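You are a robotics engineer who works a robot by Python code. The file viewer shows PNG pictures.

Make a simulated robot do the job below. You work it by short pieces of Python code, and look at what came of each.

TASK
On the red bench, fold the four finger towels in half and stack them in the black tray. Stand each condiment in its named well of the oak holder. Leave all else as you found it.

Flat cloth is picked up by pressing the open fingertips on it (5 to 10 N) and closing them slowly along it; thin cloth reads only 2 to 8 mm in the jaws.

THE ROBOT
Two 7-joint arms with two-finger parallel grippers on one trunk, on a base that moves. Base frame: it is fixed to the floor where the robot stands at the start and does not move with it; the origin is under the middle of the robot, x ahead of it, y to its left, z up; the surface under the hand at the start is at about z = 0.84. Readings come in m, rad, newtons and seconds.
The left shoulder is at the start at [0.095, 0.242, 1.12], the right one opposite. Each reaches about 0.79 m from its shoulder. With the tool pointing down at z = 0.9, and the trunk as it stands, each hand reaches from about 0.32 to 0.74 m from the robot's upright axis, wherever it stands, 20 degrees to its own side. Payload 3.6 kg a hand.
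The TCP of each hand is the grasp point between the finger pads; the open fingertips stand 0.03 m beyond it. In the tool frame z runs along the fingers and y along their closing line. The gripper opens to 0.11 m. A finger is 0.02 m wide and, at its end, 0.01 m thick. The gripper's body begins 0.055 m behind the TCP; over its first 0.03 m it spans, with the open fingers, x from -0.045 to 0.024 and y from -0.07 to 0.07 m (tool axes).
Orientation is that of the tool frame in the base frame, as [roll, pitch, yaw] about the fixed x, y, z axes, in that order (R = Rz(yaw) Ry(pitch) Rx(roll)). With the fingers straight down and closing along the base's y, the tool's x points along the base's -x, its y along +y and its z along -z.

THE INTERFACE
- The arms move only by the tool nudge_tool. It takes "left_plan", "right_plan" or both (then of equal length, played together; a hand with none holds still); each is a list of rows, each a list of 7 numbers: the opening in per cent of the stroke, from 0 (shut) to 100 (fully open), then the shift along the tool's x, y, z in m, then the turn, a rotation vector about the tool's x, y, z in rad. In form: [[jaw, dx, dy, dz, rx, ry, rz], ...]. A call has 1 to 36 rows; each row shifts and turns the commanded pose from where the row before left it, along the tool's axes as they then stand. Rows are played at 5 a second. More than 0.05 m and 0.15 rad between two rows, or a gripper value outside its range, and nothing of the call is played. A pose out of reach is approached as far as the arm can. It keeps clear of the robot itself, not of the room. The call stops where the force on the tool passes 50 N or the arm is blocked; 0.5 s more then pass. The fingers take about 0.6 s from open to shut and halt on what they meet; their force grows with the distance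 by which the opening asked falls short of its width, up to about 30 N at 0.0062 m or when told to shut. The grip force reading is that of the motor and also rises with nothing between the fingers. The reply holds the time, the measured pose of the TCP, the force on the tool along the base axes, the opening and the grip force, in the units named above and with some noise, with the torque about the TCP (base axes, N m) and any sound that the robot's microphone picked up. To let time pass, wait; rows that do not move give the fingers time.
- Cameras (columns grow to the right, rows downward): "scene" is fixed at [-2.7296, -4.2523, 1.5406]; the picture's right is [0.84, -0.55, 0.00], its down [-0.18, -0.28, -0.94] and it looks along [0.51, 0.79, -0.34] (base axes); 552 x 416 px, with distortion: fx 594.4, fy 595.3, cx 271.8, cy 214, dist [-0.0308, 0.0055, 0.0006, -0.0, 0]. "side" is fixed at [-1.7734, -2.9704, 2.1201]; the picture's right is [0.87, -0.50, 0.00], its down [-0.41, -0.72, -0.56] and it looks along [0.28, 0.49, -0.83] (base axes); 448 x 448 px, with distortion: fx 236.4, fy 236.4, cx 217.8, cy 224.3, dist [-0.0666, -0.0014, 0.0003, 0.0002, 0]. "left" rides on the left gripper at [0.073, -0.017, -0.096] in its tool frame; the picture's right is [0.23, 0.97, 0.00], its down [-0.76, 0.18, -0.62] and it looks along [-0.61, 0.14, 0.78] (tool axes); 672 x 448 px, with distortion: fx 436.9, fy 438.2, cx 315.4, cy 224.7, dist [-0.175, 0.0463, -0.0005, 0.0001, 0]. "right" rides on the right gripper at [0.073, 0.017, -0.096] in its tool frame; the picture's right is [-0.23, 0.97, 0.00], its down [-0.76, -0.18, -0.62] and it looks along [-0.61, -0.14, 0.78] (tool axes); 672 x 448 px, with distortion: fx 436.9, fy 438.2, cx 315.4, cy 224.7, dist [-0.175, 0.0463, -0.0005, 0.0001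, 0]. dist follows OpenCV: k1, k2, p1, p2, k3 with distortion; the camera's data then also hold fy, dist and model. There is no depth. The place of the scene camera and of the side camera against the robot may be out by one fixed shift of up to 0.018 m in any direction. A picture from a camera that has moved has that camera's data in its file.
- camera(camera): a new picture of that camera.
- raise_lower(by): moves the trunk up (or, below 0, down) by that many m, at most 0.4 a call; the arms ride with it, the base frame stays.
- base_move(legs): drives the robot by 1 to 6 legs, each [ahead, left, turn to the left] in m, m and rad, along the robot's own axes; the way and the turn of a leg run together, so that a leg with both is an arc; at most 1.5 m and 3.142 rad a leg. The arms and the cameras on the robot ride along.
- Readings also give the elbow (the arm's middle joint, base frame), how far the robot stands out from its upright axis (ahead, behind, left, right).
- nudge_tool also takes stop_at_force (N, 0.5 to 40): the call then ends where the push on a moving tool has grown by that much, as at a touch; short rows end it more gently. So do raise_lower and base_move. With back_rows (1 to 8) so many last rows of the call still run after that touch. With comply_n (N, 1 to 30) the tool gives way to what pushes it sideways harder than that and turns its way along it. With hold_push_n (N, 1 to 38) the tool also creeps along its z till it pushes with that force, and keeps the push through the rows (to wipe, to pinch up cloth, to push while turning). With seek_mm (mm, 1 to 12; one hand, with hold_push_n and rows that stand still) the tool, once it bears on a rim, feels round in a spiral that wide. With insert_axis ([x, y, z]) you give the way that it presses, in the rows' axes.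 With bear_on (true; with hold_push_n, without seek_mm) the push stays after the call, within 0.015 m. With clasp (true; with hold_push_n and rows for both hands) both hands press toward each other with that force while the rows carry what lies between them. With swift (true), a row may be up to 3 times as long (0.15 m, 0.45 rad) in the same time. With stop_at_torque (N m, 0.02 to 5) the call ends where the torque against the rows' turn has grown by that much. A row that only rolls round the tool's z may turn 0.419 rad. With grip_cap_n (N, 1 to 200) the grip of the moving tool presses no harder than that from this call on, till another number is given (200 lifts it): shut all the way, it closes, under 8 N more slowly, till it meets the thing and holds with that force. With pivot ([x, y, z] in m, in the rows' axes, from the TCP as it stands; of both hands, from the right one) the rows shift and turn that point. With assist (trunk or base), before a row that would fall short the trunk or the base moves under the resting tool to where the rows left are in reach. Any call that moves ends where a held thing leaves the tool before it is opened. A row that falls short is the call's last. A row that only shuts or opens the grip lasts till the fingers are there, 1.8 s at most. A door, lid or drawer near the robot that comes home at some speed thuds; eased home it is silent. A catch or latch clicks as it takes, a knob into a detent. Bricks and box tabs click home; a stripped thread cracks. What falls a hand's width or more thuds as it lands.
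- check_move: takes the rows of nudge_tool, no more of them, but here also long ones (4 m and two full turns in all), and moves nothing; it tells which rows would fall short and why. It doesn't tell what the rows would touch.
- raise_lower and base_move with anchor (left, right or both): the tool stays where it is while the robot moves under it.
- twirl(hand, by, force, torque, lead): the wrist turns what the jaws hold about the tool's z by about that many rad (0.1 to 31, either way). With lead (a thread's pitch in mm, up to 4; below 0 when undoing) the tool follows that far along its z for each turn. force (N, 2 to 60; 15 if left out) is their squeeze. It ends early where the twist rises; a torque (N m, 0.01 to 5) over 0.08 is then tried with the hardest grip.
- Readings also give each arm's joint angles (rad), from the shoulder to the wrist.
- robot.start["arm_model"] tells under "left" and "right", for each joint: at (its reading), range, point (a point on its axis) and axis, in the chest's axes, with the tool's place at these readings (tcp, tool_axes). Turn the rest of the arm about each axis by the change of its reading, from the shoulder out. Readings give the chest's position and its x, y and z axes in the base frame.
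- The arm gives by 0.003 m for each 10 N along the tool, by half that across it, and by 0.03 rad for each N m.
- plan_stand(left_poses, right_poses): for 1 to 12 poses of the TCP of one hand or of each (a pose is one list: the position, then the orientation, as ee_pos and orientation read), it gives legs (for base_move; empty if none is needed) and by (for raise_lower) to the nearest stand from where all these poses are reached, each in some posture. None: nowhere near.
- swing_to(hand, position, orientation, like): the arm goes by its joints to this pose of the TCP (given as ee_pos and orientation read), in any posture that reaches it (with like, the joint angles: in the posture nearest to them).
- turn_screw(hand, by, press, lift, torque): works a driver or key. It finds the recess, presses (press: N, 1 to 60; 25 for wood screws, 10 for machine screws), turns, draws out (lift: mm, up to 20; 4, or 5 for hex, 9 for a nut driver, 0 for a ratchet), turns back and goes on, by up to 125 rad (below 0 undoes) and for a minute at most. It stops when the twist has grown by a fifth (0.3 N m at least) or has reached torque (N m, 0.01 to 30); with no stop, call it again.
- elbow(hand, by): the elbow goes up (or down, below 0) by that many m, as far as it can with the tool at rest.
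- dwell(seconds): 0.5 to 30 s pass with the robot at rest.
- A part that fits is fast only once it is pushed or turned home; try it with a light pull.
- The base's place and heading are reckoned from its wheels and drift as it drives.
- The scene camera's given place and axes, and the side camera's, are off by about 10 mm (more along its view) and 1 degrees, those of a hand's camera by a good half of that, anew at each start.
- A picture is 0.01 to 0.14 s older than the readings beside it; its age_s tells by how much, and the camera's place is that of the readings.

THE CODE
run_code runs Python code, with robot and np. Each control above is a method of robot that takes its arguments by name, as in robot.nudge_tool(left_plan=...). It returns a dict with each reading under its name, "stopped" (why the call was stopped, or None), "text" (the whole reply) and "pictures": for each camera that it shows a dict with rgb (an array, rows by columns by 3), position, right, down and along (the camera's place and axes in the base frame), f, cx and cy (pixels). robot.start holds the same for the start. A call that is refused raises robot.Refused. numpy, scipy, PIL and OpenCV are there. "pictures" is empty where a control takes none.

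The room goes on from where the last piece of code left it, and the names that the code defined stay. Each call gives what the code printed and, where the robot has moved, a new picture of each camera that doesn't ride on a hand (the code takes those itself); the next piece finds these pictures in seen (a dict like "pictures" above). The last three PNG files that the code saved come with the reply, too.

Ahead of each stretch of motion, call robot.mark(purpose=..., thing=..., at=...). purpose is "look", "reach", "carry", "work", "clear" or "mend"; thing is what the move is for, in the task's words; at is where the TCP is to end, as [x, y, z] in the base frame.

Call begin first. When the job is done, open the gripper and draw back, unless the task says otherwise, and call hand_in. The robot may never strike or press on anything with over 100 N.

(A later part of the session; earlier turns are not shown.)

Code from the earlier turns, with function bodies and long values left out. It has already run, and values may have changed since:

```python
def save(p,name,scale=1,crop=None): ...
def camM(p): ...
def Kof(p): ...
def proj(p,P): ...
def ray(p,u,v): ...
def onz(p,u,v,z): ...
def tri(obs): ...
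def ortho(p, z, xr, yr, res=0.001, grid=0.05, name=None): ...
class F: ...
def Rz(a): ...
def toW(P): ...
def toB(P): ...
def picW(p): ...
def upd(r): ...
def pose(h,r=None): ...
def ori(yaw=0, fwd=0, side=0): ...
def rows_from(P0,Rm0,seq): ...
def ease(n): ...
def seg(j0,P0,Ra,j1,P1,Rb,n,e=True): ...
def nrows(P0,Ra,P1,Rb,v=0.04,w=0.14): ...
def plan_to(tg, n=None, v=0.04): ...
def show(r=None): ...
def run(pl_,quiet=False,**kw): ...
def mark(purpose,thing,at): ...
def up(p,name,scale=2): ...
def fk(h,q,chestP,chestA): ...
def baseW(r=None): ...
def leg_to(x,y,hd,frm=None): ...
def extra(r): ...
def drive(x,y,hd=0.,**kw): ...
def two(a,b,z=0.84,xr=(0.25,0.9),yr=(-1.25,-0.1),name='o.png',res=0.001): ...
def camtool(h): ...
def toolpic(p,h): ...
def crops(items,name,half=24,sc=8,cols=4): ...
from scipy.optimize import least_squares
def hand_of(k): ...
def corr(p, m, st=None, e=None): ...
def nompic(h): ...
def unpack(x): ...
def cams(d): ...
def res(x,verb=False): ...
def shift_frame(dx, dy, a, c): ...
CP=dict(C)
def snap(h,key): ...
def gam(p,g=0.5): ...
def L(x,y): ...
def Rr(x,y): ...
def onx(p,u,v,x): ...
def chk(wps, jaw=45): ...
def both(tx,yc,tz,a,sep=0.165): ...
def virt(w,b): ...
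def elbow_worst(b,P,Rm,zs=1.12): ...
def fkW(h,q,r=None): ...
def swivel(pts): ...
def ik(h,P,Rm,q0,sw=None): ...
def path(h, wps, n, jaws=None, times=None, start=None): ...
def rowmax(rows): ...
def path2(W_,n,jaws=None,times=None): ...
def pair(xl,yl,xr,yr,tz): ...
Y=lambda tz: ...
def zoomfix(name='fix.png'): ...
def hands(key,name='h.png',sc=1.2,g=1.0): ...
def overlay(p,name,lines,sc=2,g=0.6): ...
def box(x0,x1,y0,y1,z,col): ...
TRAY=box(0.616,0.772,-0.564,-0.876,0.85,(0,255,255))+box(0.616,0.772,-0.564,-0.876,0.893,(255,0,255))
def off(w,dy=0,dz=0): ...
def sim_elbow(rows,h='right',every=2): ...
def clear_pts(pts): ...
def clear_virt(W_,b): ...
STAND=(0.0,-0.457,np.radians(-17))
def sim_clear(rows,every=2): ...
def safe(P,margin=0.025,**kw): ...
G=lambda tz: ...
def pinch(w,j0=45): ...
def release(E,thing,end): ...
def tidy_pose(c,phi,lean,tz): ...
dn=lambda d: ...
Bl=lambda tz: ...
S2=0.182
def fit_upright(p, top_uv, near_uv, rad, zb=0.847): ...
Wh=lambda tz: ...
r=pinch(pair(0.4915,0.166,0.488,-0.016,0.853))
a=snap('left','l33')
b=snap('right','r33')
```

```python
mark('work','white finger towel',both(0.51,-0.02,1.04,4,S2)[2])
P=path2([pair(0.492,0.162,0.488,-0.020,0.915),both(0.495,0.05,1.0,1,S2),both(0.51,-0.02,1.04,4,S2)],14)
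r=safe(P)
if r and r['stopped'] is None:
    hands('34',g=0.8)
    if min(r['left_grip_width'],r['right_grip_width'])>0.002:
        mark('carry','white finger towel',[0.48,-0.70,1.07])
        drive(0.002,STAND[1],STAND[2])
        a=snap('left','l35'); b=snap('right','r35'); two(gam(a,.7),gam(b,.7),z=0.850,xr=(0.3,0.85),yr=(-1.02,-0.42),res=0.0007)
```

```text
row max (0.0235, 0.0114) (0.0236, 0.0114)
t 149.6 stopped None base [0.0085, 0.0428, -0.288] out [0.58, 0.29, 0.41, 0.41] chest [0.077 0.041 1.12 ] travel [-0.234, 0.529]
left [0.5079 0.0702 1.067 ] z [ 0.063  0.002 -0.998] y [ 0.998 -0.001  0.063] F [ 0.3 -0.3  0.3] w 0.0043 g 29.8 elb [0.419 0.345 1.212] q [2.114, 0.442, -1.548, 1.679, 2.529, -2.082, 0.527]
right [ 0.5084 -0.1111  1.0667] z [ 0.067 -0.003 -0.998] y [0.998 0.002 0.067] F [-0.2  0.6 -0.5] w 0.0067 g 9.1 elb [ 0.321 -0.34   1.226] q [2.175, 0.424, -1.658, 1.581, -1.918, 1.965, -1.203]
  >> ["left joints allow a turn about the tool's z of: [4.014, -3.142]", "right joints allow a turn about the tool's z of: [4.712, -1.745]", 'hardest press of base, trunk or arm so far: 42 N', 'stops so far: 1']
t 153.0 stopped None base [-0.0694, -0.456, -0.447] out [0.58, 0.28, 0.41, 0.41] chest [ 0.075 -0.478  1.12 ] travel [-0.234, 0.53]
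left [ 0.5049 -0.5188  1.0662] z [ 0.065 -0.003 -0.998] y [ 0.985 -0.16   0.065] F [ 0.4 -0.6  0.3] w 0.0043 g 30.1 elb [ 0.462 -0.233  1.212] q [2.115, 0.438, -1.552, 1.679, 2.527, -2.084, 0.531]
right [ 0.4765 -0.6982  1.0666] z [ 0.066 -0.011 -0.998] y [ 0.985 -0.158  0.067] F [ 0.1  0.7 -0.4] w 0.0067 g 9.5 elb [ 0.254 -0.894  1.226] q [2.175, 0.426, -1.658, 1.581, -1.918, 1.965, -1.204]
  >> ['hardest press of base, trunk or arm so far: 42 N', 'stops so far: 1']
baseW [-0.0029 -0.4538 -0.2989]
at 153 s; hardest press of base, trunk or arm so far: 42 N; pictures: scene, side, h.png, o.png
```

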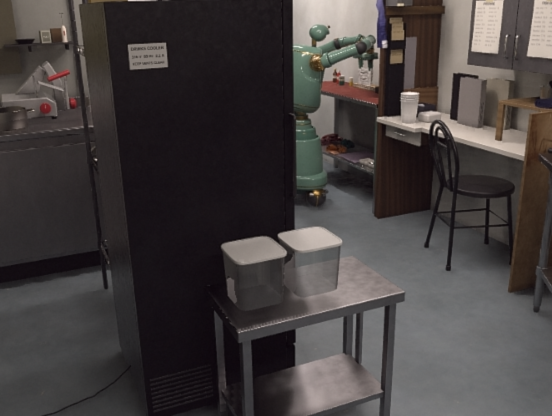

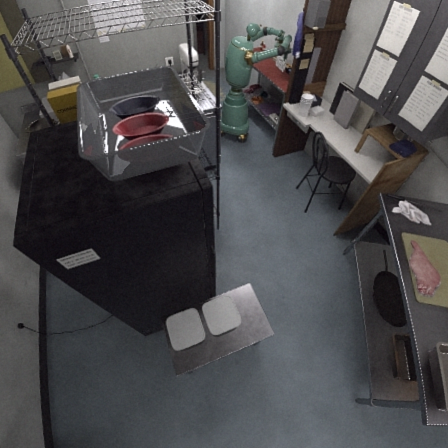

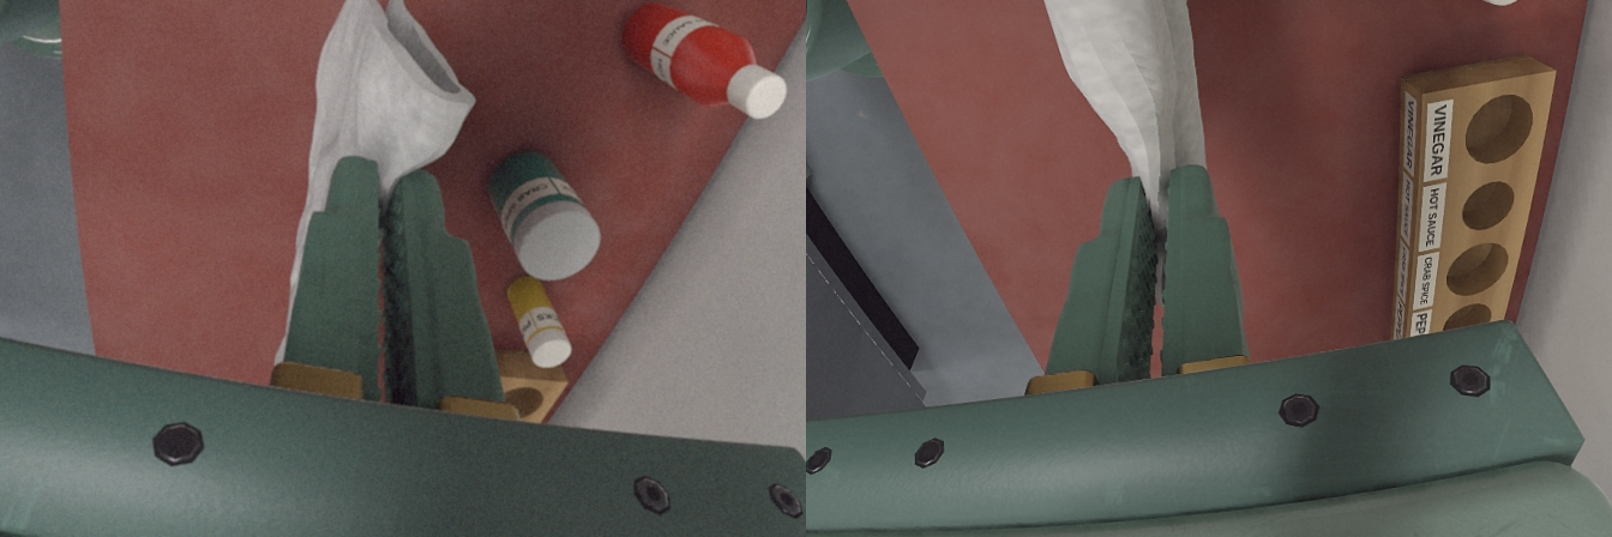

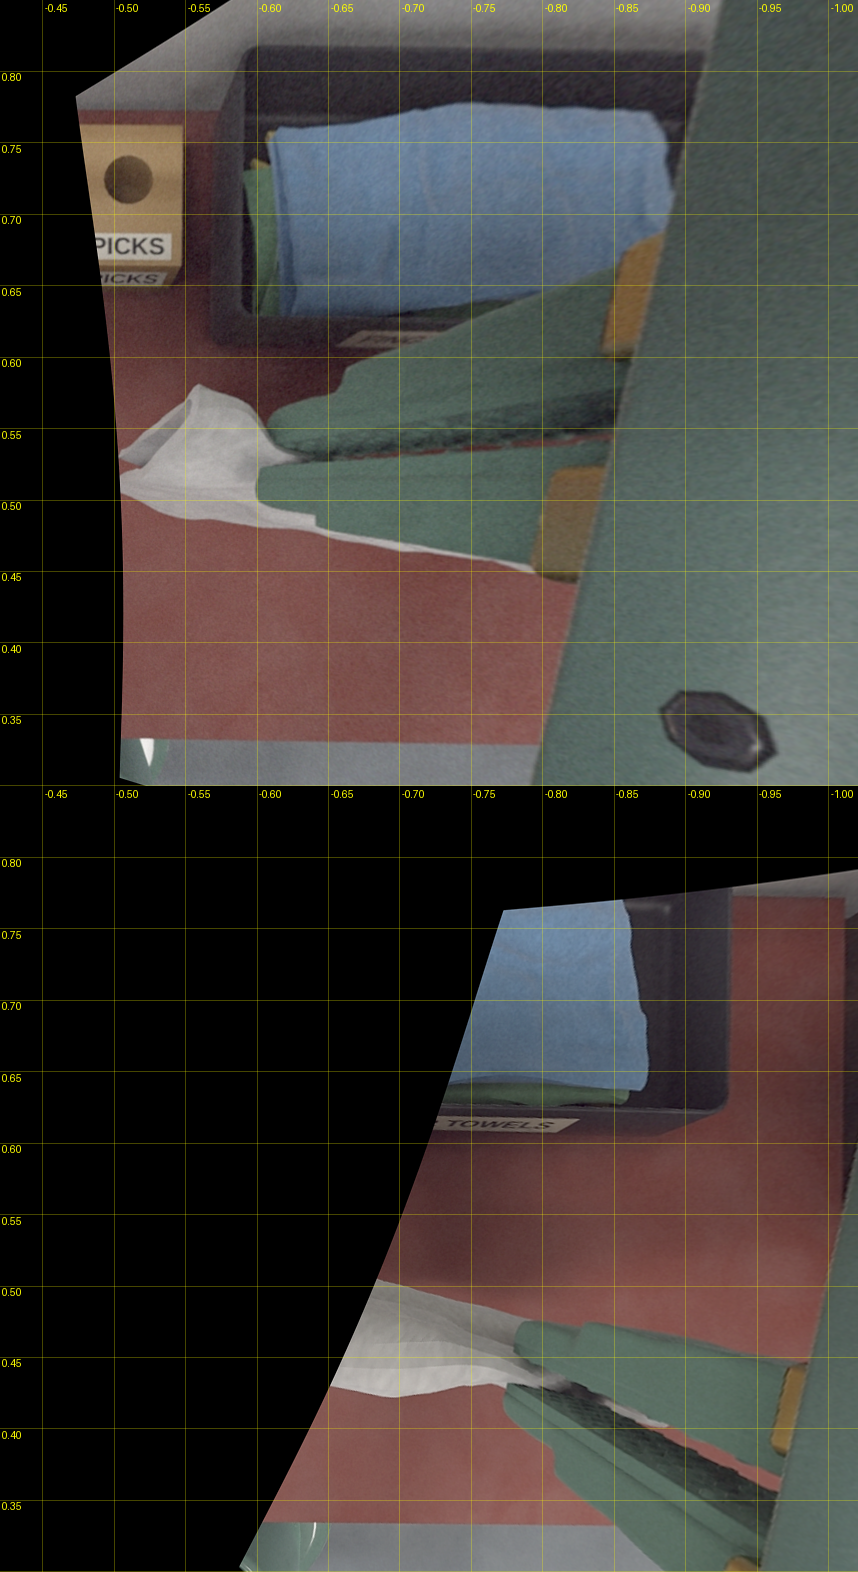

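```python
TY=-0.726
mark('carry','white finger towel',both(0.758,TY,1.005,44,S2)[2])
P=path2([both(0.59,-0.68,1.05,19,S2),both(0.70,TY,1.046,36,S2),both(0.752,TY,1.027,44,S2),both(0.758,TY,1.005,44,S2)],19)
r=safe(P)
if r:
    a=snap('left','l36'); b=snap('right','r36'); overlay(a,'a.png',TRAY,g=0.8); overlay(b,'b.png',TRAY,g=0.8)
```

```text
row max (0.0228, 0.0586) (0.0225, 0.0586)
elbow clearance 0.097
t 157.6 stopped None base [-0.0694, -0.456, -0.447] out [0.84, 0.28, 0.3, 0.32] chest [ 0.075 -0.478  1.12 ] travel [-0.234, 0.53]
left [ 0.7377 -0.6343  1.0264] z [ 0.693 -0.001 -0.721] y [0.721 0.    0.693] F [ 0.7 -1.3 -0.2] w 0.0041 g 30.1 elb [ 0.441 -0.397  1.147] q [1.89, -0.087, -1.616, 0.679, 1.426, -1.501, 0.026]
right [ 0.7372 -0.8159  1.0261] z [ 0.696  0.002 -0.718] y [0.718 0.002 0.696] F [-1.4  2.5 -1.1] w 0.0067 g 9.5 elb [ 0.316 -0.82   1.137] q [1.845, 0.14, -1.494, 0.555, -1.995, 1.054, -1.71]
  >> ["left joints allow a turn about the tool's z of: [2.967, -2.967]", "right joints allow a turn about the tool's z of: [4.887, -1.222]", 'hardest press of base, trunk or arm so far: 42 N', 'stops so far: 1']
at 158 s; hardest press of base, trunk or arm so far: 42 N; pictures: scene, side, a.png, b.png
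```

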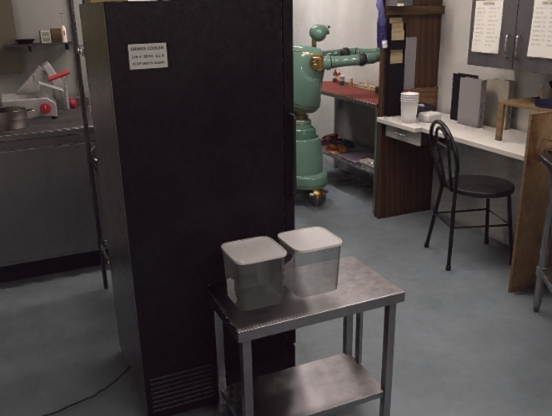

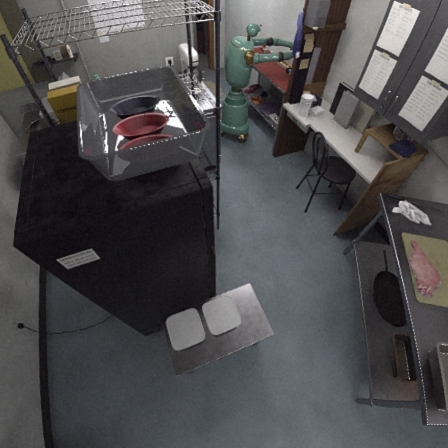

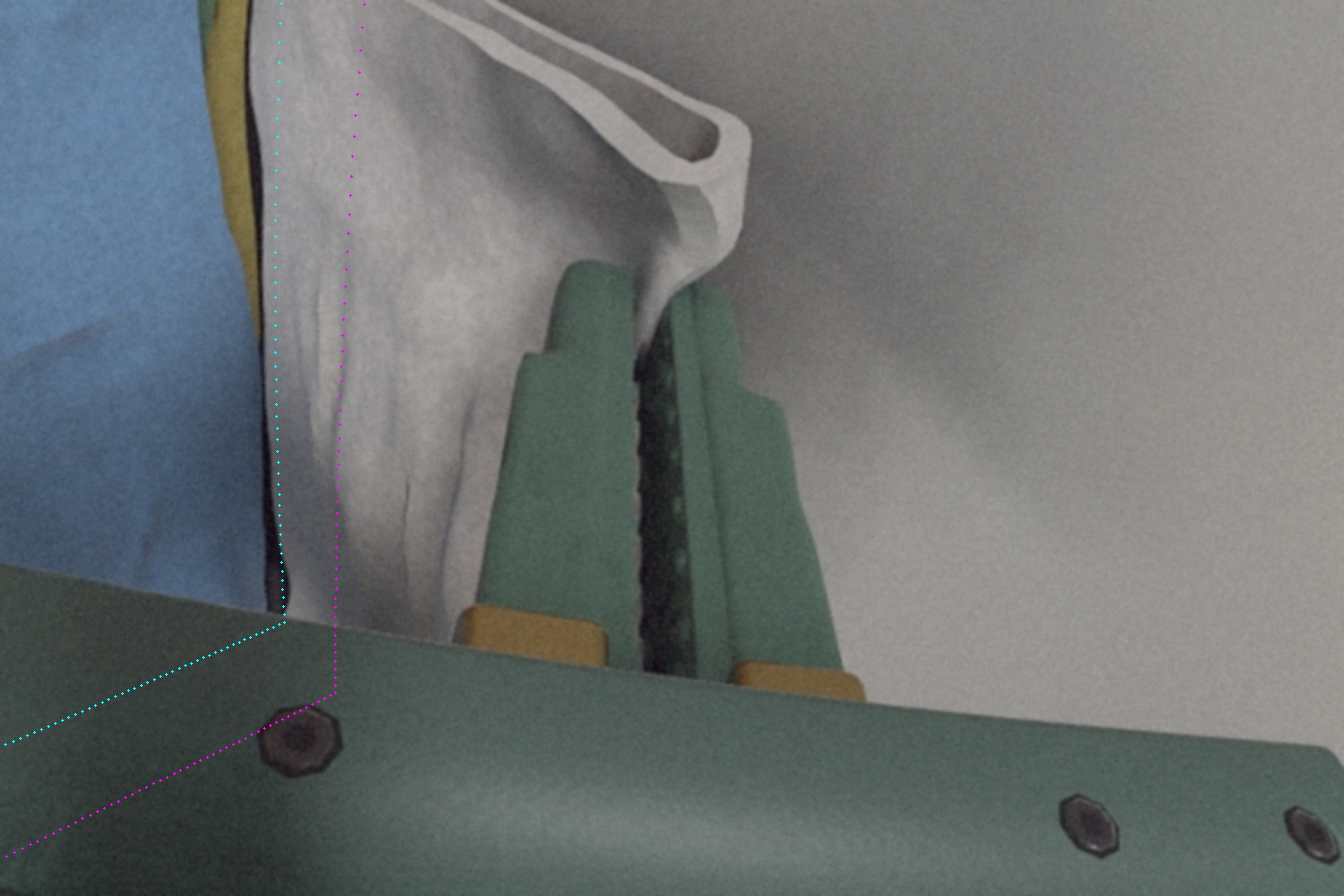

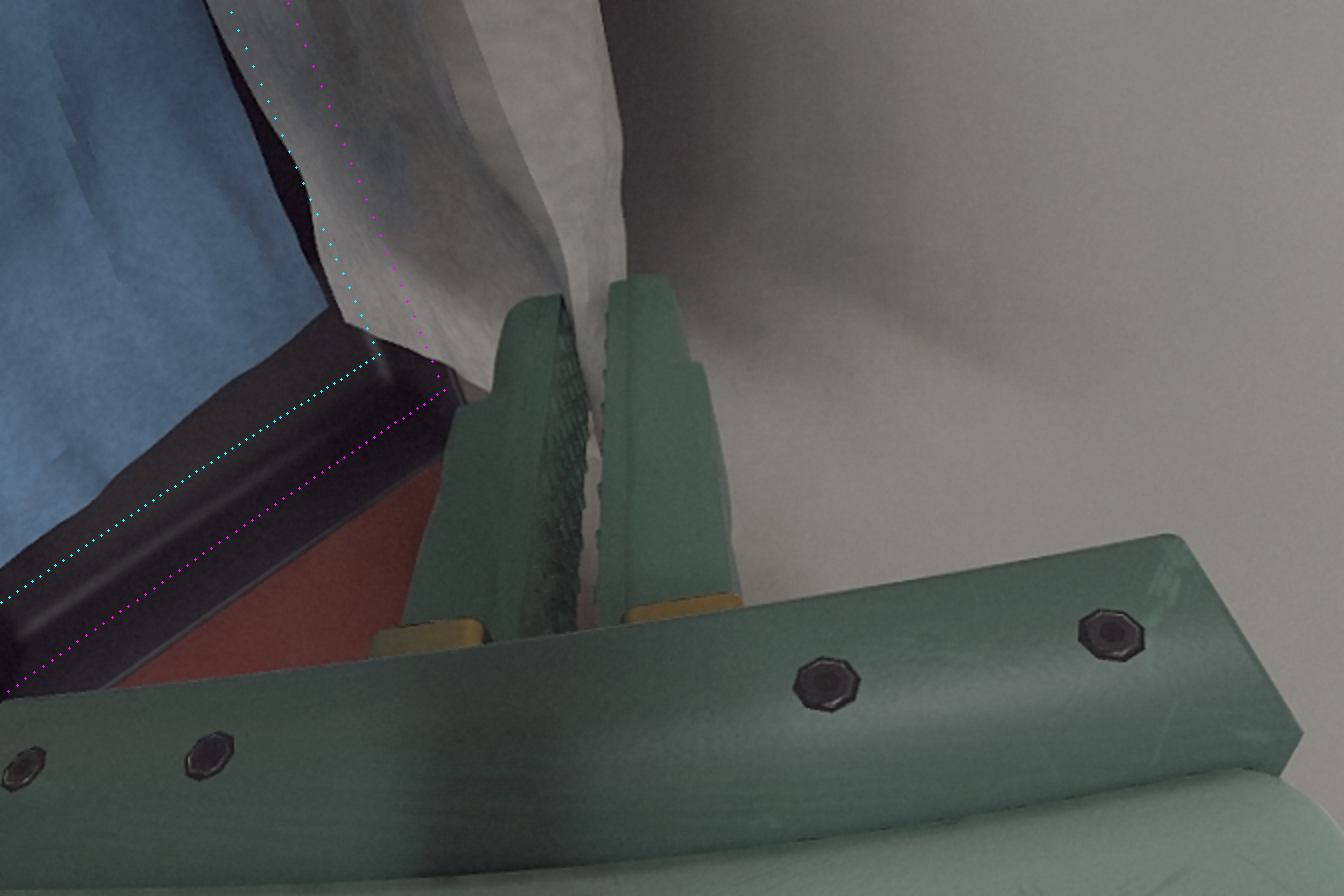

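```python
E=both(0.651,TY,0.902,33,S2)
mark('carry','white finger towel',E[2])
P=path2([both(0.754,TY,0.987,44,S2),both(0.733,TY,0.969,42,S2),both(0.70,TY,0.945,39,S2),both(0.672,TY,0.921,35,S2),E],19,times=[0,0.2,0.4,0.62,0.82,1])
r=safe(P)
if r:
    a=snap('left','l37'); b=snap('right','r37')
    overlay(a,'a.png',TRAY,g=0.8); overlay(b,'b.png',TRAY,g=0.8); two(gam(a,.8),gam(b,.8),z=0.880,xr=(0.58,0.82),yr=(-0.92,-0.55),res=0.0004)
```

```text
row max (0.0124, 0.0241) (0.0124, 0.0241)
elbow clearance 0.085
t 162.1 stopped None base [-0.0694, -0.456, -0.447] out [0.74, 0.28, 0.3, 0.43] chest [ 0.075 -0.478  1.121] travel [-0.234, 0.53]
left [ 0.6344 -0.6356  0.9274] z [ 0.544  0.001 -0.839] y [ 0.839 -0.002  0.544] F [ 0.7 -1.   0.2] w 0.0041 g 29.8 elb [ 0.46  -0.355  1.114] q [1.787, 0.054, -1.679, 1.183, 1.548, -1.689, 0.443]
right [ 0.6346 -0.8177  0.9277] z [ 0.543 -0.005 -0.839] y [ 0.839 -0.001  0.543] F [-0.6  1.4 -1. ] w 0.0067 g 9.3 elb [ 0.261 -0.917  1.112] q [1.775, 0.499, -1.651, 1.255, -2.164, 1.154, -1.325]
  >> ["left joints allow a turn about the tool's z of: [3.316, -2.443]", "right joints allow a turn about the tool's z of: [4.712, -1.745]", 'hardest press of base, trunk or arm so far: 42 N', 'stops so far: 1']
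at 162 s; hardest press of base, trunk or arm so far: 42 N; pictures: scene, side, a.png, b.png, o.png
```

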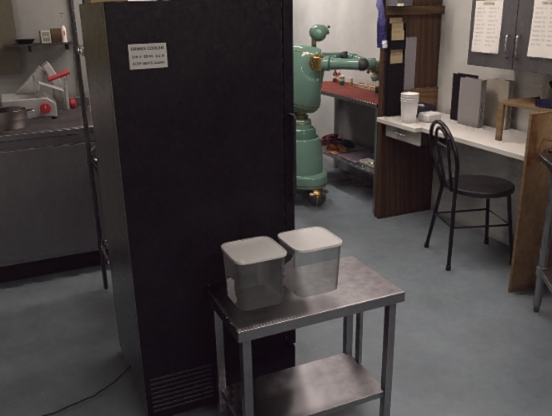

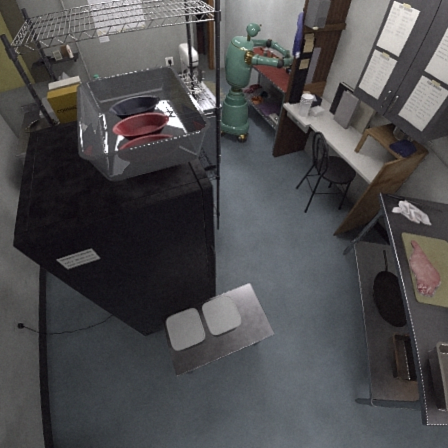

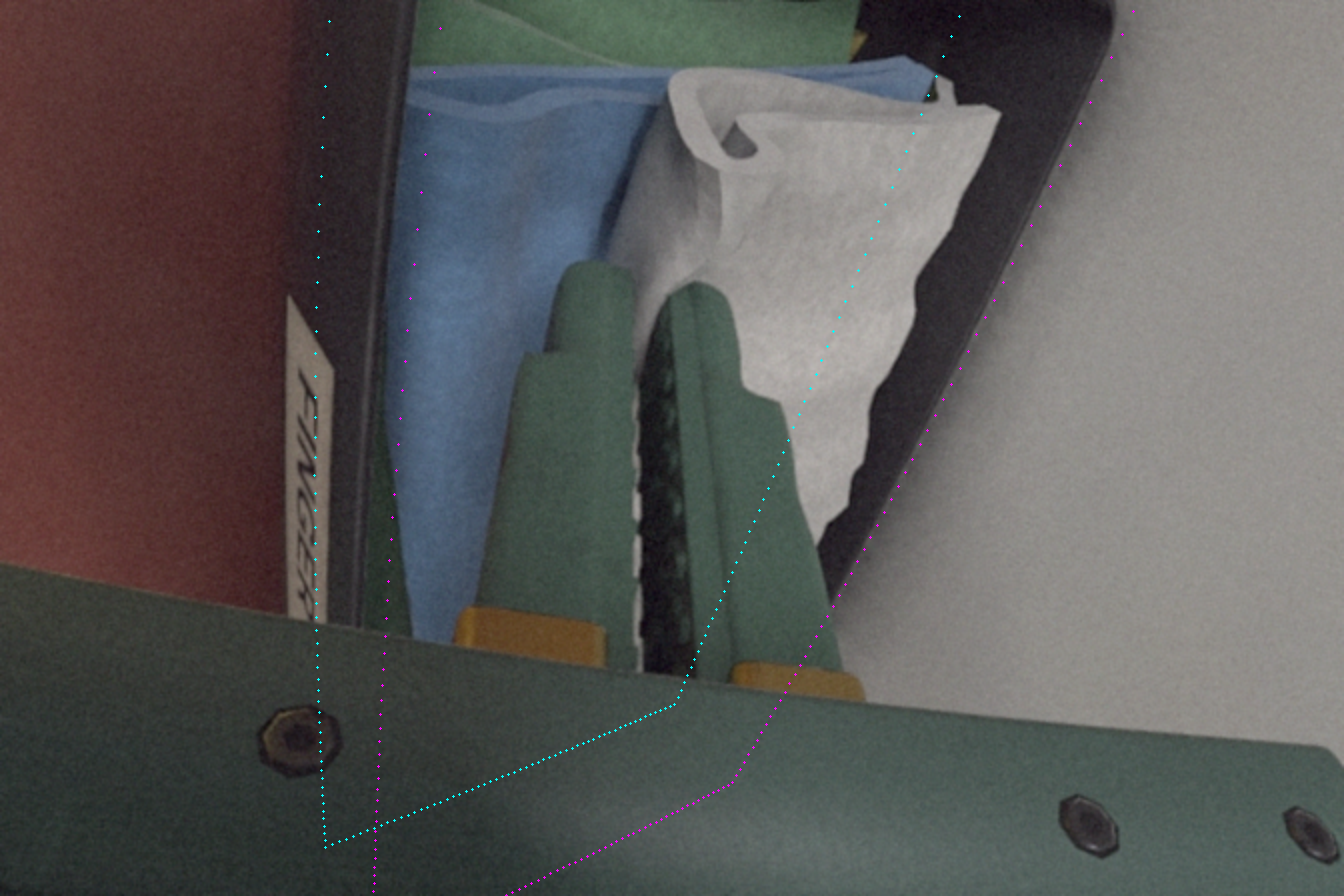

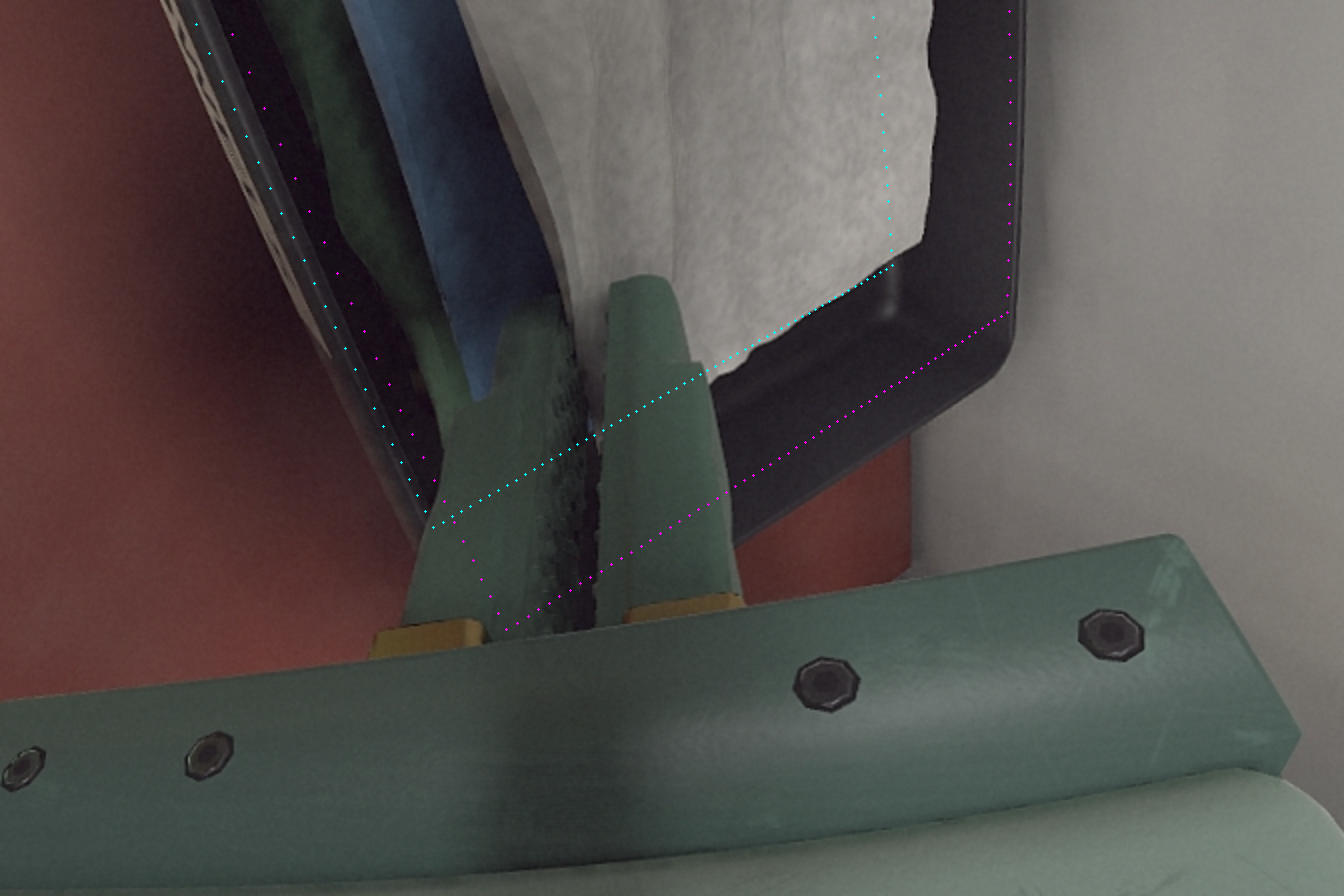

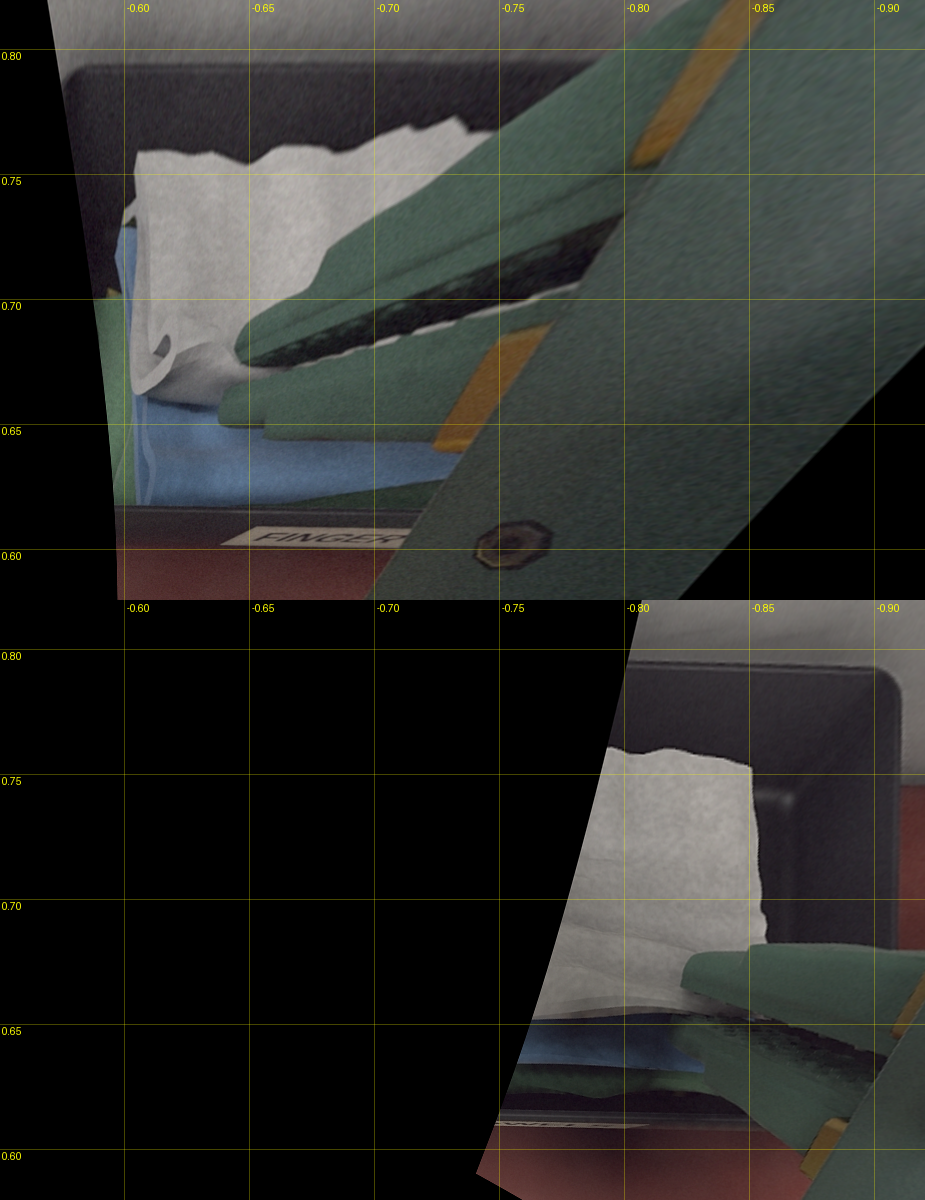

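```python
E=both(0.642,TY,0.898,33,S2)
r=safe(path2([E],3),quiet=True); print(r['left_wrist_force'],r['right_wrist_force'])
if r and r['stopped'] is None:
    mark('clear','white finger towel',both(0.53,-0.60,1.07,0,S2)[2])
    r=safe(path2([off(E,0.006)],3,[19]),quiet=True); print(r['left_wrist_force'],r['right_wrist_force'],r['left_grip_width'],r['right_grip_width'])
    end=(np.array([0.53,-0.47,1.10]),ori(-90),np.array([0.52,-0.66,1.10]),ori(-90))
    r=safe(path2([off(E,0.008,-0.035),both(0.585,-0.68,0.99,19,S2),end],15,[19,19,19],times=[0,0.28,0.6,1]))
    a=snap('left','l38'); b=snap('right','r38')
    save(gam(a,.8),'a.png',4,(336,60,672,360)); two(gam(a,.8),gam(b,.8),z=0.880,xr=(0.58,0.82),yr=(-0.92,-0.55),res=0.0004)
    save(gam(b,.8),'b.png',4,(380,0,672,290))
print('room corner',onz(CP['l0'],1275/2,495/2,0.0),'wall foot',onz(CP['l0'],900/2,340/2,0.0))
```

```text
row max (0.0041, 0.0011) (0.0042, 0.0021)
elbow clearance 0.08
[0.8, -0.9, 0.0] [-0.5, 1.5, -0.8]
row max (0.0025, 0.0009) (0.0024, 0.0022)
elbow clearance 0.08
[0.6, -0.2, 0.0] [-0.8, 1.4, -0.6] 0.0211 0.0206
row max (0.0272, 0.0847) (0.0268, 0.0861)
elbow clearance 0.073
t 167.5 stopped None base [-0.0694, -0.456, -0.447] out [0.62, 0.28, 0.44, 0.34] chest [ 0.075 -0.477  1.12 ] travel [-0.234, 0.53]
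left [ 0.5303 -0.47    1.1007] z [-0.005 -0.002 -1.   ] y [ 1.     0.001 -0.005] F [0.3 0.5 0.2] w 0.0211 g 0.0 elb [ 0.45  -0.197  1.233] q [2.217, 0.543, -1.613, 1.599, 2.704, -2.159, 0.562]
right [ 0.5179 -0.66    1.0996] z [ 0.007 -0.004 -1.   ] y [1.    0.003 0.007] F [-0.3 -0.1 -0.5] w 0.0206 g 0.0 elb [ 0.284 -0.826  1.248] q [2.238, 0.188, -1.716, 1.211, -1.84, 2.059, -1.553]
  >> ["left joints allow a turn about the tool's z of: [4.014, -2.967]", "right joints allow a turn about the tool's z of: [4.887, -1.396]", 'hardest press of base, trunk or arm so far: 42 N', 'stops so far: 1']
room corner [0.7981 1.8112 0.    ] wall foot [0.7998 0.8834 0.    ]
at 167 s; hardest press of base, trunk or arm so far: 42 N; pictures: scene, side, a.png, o.png, b.png
```

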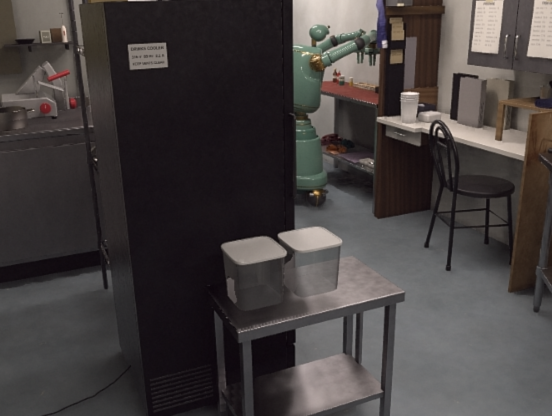

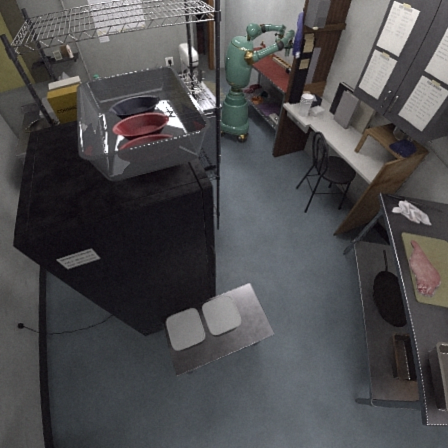

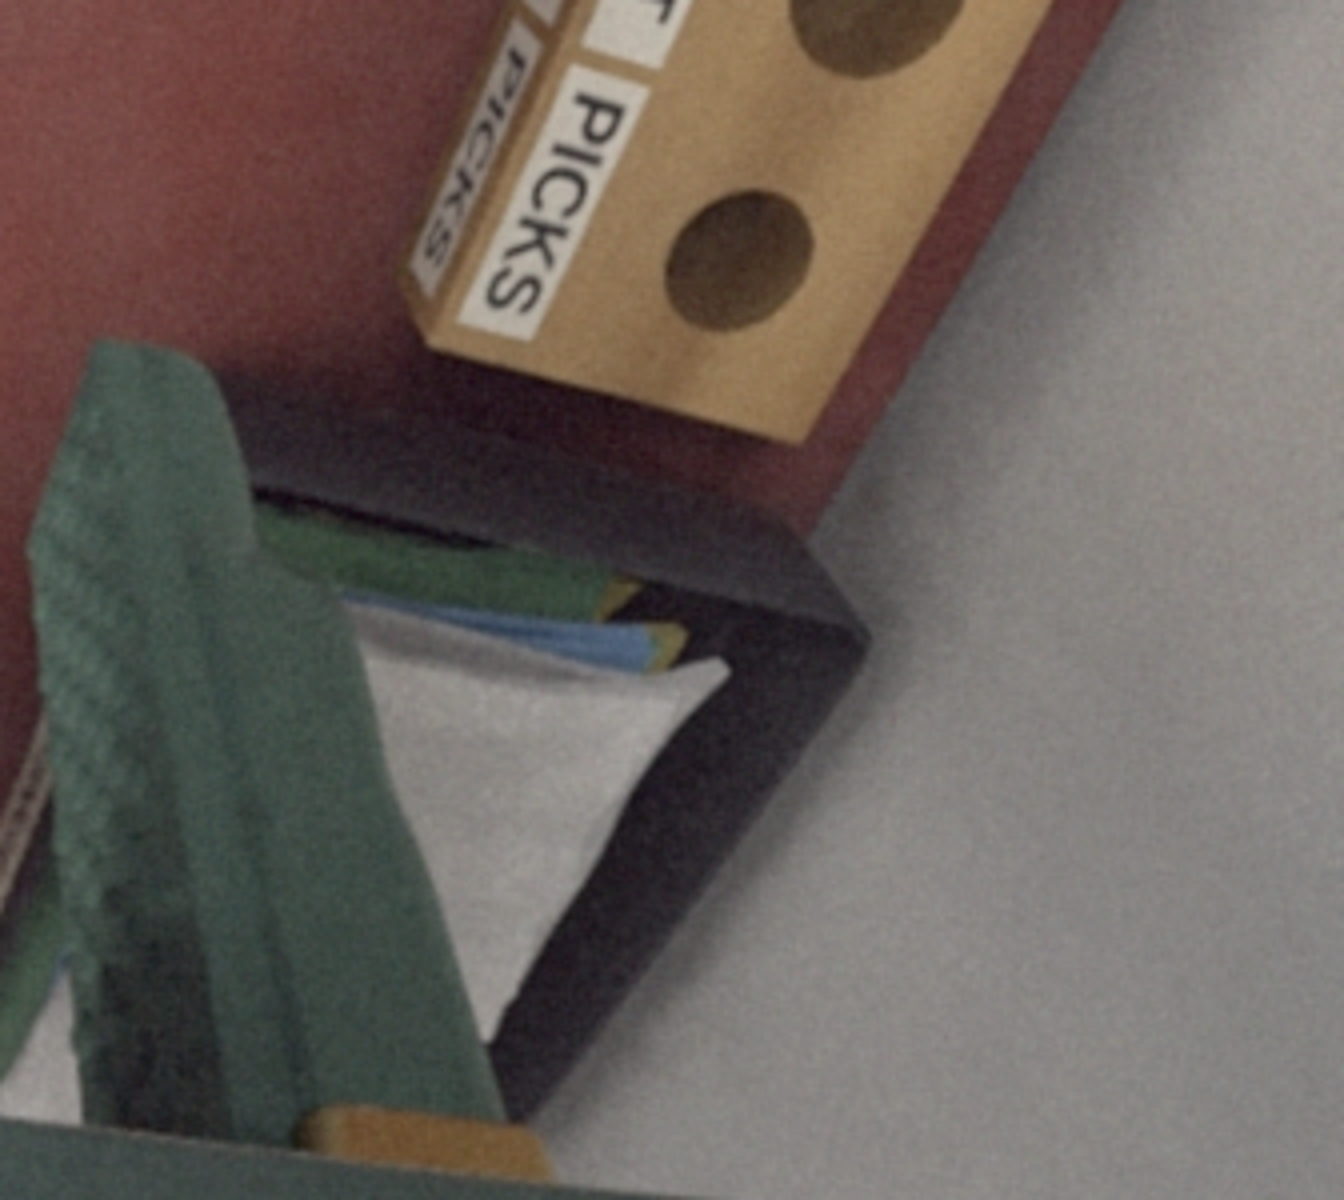

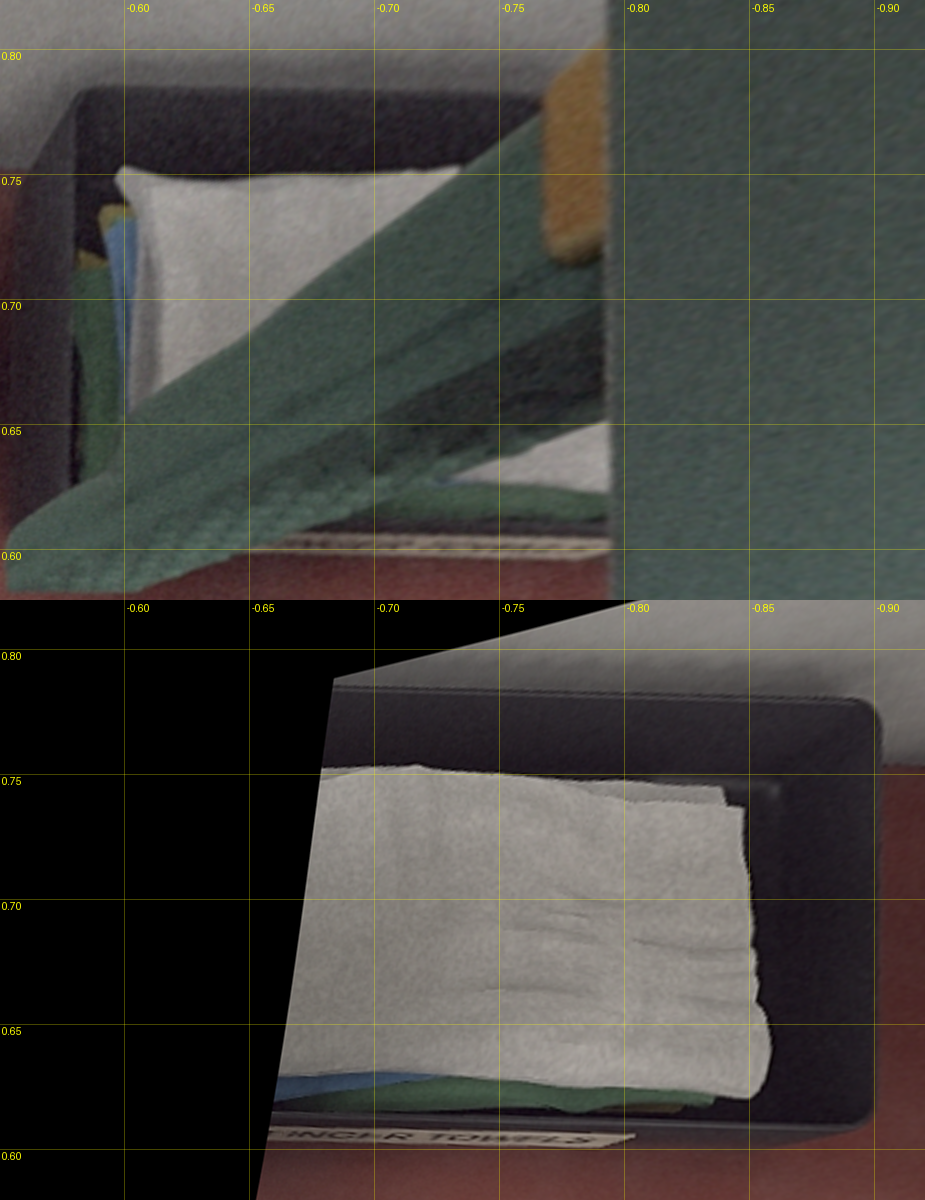

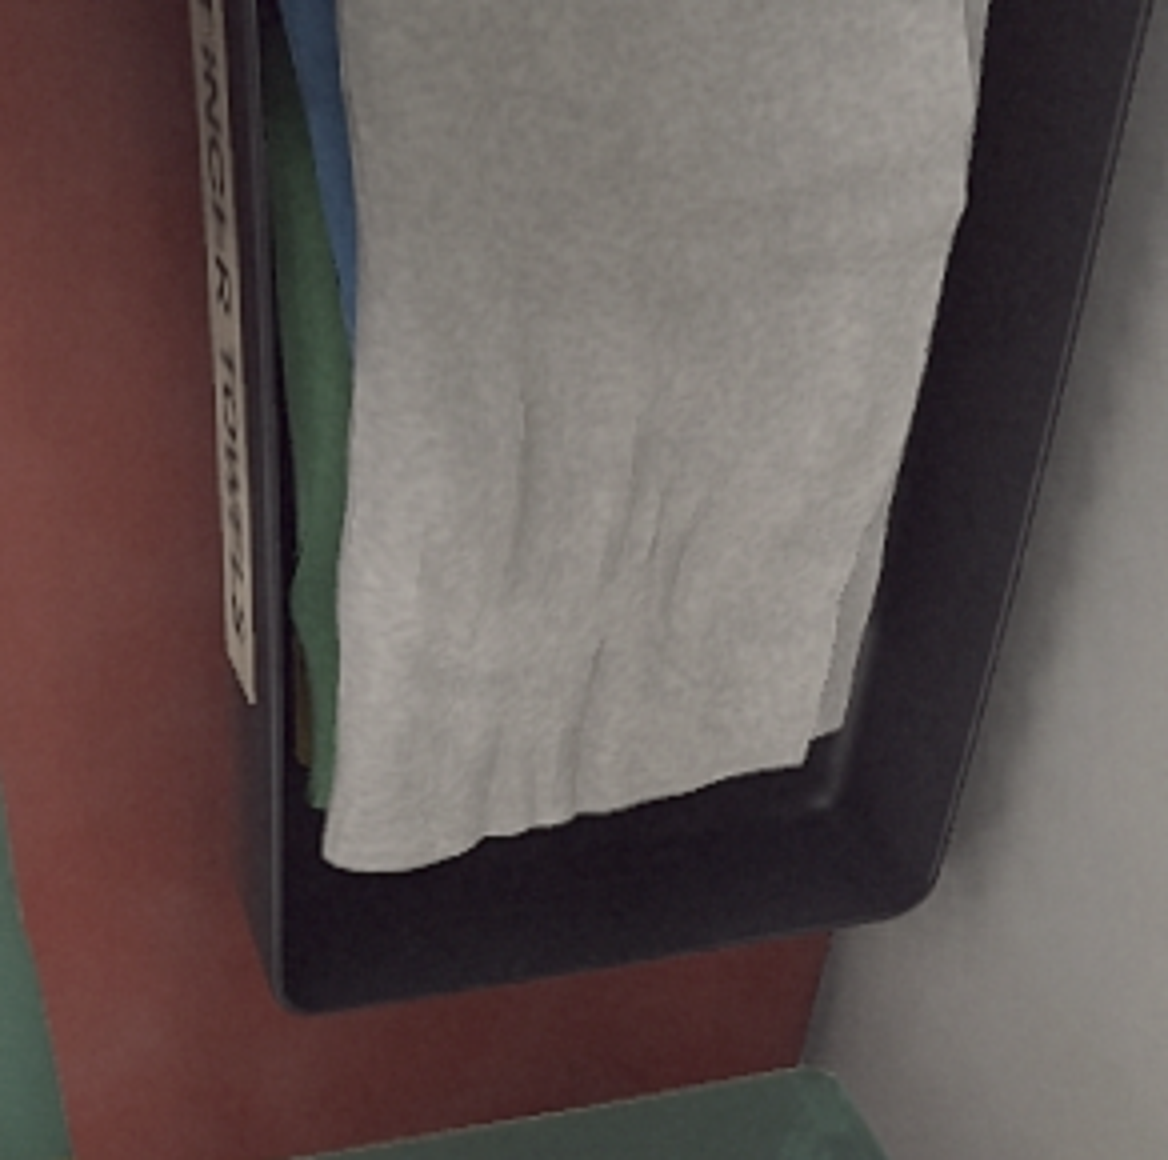

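```python
from scipy.ndimage import map_coordinates, gaussian_filter
def fit_circle(p,z,c0,r0,sign=1,span=0.005,ang=None,chan=None,it=3):
    # circle on plane z; sign=+1: brighter outside
    img=p['rgb'].astype(float); g=gaussian_filter(np.sqrt(img.mean(2) if chan is None else np.maximum(img@np.array(chan),0)),0.6)
    c=np.array(c0,float); r=r0; A=np.radians(np.arange(0,360,4) if ang is None else ang)
    for k in range(it):
        s=np.linspace(-span,span,61)/(1 if k==0 else 2); pts=[]; wts=[]
        for a in A:
            d=np.array([np.cos(a),np.sin(a)]); X=c+np.outer(r+s,d); uv=proj(p,np.c_[X,np.full(len(s),z)])
            if uv.min()<1 or uv[:,0].max()>670 or uv[:,1].max()>446: continue
            v=map_coordinates(g,[uv[:,1],uv[:,0]],order=3,prefilter=False); dv=np.gradient(v)*sign; i=np.argmax(dv)
            if 0<i<60: pts.append(X[i]); wts.append(dv[i])
        if len(pts)<15: return None
        pts=np.array(pts); wts=np.array(wts); pts=pts[wts>0.35*np.median(wts)]
        o=least_squares(lambda x:np.linalg.norm(pts-x[:2],axis=1)-x[2],np.r_[c,r],loss='cauchy',f_scale=0.0003); c,r=o.x[:2],o.x[2]
    return c,r,float(np.mean(abs(o.fun)<0.0005)),len(pts)
def well_uv(p,uv,r0,z=0.882):
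    f=fit_circle(p,z,onz(p,*uv,z)[:2],r0); return (p,)+tuple(proj(p,np.r_[f[0],z])),f
obs=[well_uv(CP[k],uv,0.015) for k,uv in (('r18',(529.5,120)),('r19',(55,87)),('r23',(78,65)))]
for o in obs: print(o[1])
print(tri([o[0] for o in obs]))
obs=[well_uv(CP[k],uv,0.023) for k,uv in (('r31',(507,142)),('r34',((1500-806)/1.2,128/1.2)))]
print(tri([o[0] for o in obs]))
obs=[well_uv(CP[k],uv,0.023) for k,uv in (('l18',(605,101)),('l26',(685/1.2,70/1.2)))]
print(tri([o[0] for o in obs]))
for k in ('l26','l18','r31','r34','r18','l2'):
    print(k)
    for nm,y,r0 in (('vin',-0.203,0.023),('hot',-0.262,0.019),('crab',-0.32,0.025),('pep',-0.378,0.021),('salt',-0.437,0.018),('picks',-0.496,0.015)):
        f=fit_circle(CP[k],0.882,(0.71,y),r0,span=0.008)
        if f and f[2]>0.6: print('  ',nm,f)
```

```text
(array([ 0.7099, -0.4934]), np.float64(0.015403246853246942), 1.0, 90)
(array([ 0.7172, -0.5004]), np.float64(0.015607650475293736), 1.0, 90)
(array([ 0.7173, -0.5006]), np.float64(0.015568094355013398), 1.0, 90)
(array([ 0.715 , -0.4959,  0.8748]), [array([ 1.7, -0.7]), array([1., 1.]), array([-0.2,  1.8])])
(array([ 0.7154, -0.2023,  0.8757]), [array([-0. ,  0.2]), array([-0. , -0.2])])
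(array([ 0.7158, -0.2027,  0.871 ]), [array([0.4, 0.5]), array([-0.5, -0.4])])
l26
   vin (array([ 0.7075, -0.2013]), np.float64(0.023291389072392792), 1.0, 90)
   hot (array([ 0.7075, -0.2593]), np.float64(0.019527331188344984), 1.0, 90)
   crab (array([ 0.7076, -0.3175]), np.float64(0.025339188770683665), 0.9888888888888889, 90)
   pep (array([ 0.7076, -0.3761]), np.float64(0.02150027424440541), 0.9888888888888889, 90)
   salt (array([ 0.7077, -0.4347]), np.float64(0.017635960692034453), 0.9555555555555556, 90)
   picks (array([ 0.7079, -0.4936]), np.float64(0.014997208006559088), 0.9, 40)
l18
   vin (array([ 0.7059, -0.2027]), np.float64(0.023287107229350977), 1.0, 90)
   hot (array([ 0.7059, -0.2605]), np.float64(0.019430054158817555), 1.0, 90)
   crab (array([ 0.7059, -0.3187]), np.float64(0.02528202987712139), 1.0, 90)
   pep (array([ 0.7059, -0.377 ]), np.float64(0.021414293573216565), 1.0, 90)
r31
   vin (array([ 0.7125, -0.1986]), np.float64(0.023560859678290937), 1.0, 90)
   hot (array([ 0.7118, -0.2568]), np.float64(0.019653743774915463), 1.0, 90)
   crab (array([ 0.711 , -0.3147]), np.float64(0.025371104355608923), 1.0, 90)
   pep (array([ 0.7104, -0.3728]), np.float64(0.021595922103035108), 1.0, 43)
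r34
   vin (array([ 0.7114, -0.1989]), np.float64(0.023548862800888422), 1.0, 90)
   hot (array([ 0.7106, -0.2568]), np.float64(0.01962804160569702), 1.0, 90)
   crab (array([ 0.7098, -0.3147]), np.float64(0.025369029762710077), 1.0, 90)
   pep (array([ 0.7091, -0.3722]), np.float64(0.021389672740931568), 0.9803921568627451, 51)
r18
   salt (array([ 0.7105, -0.4352]), np.float64(0.01783776565240832), 1.0, 90)
   picks (array([ 0.7099, -0.4934]), np.float64(0.015401917941790728), 1.0, 90)
l2
   hot (array([ 0.7062, -0.2578]), np.float64(0.019548480354957758), 1.0, 52)
   crab (array([ 0.7064, -0.316 ]), np.float64(0.02540723763380222), 1.0, 90)
   pep (array([ 0.7066, -0.3744]), np.float64(0.02155038601345547), 1.0, 90)
   salt (array([ 0.7068, -0.4328]), np.float64(0.01763543328008547), 1.0, 90)
at 167 s; hardest press of base, trunk or arm so far: 42 N; pictures: none, as the robot has not moved
```

```python
IT={'picks':(0.681,-0.095,0.918),'salt':(0.417,0.247,0.926),'pepper':(0.540,0.227,0.928),'crab':(0.642,-0.007,0.918),'hot':(0.685,0.114,0.956),'vin':(0.698,0.203,0.964)}
WL={'vin':-0.203,'hot':-0.262,'crab':-0.32,'pepper':-0.378,'salt':-0.437,'picks':-0.496}
def vR(P,Rm,b): return virt((P,Rm,np.asarray(P,float),Rm),b)[2:]
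def chk_item(k,b,yaw=-90):
    x,y,zt=IT[k]; zg=zt+0.003; Rm=ori(yaw)
    seq=[(x,y,zg+0.08),(x,y,zg),(x,y,zg+0.09),(0.712,WL[k],zg+0.08),(0.712,WL[k],zg)]
    park=virt((np.array([b[0],b[1],0])+Rz(b[2])@np.array([0.40,0.40,1.08]),Rz(b[2])@ori(-45),np.zeros(3),Rm),b)[:2]
    Rr_=rows_from(*pose('right'),[(60,)+vR(np.array([0.58,b[1]-0.1,1.05]),Rm,b)]+[(60,)+vR(np.array(s),Rm,b) for s in seq])
    Ll=rows_from(*pose('left'),[(20,)+park]*6)
    return robot.check_move(left_plan=Ll,right_plan=Rr_)['text']
for b in ((0.06,0.04,np.radians(22)),(0.07,0.04,np.radians(28))):
    print(b)
    for k in IT: print('  ',k,chk_item(k,b)[:190])
```

```text
(0.06, 0.04, np.float64(0.3839724354387525))
   picks every row is in reach
   salt every row is in reach
   pepper every row is in reach
   crab every row is in reach
   hot every row is in reach
   vin every row is in reach
(0.07, 0.04, np.float64(0.4886921905584123))
   picks every row is in reach
   salt every row is in reach
   pepper every row is in reach
   crab every row is in reach
   hot every row is in reach
   vin every row is in reach
at 167 s; hardest press of base, trunk or arm so far: 42 N; pictures: scene, side
```

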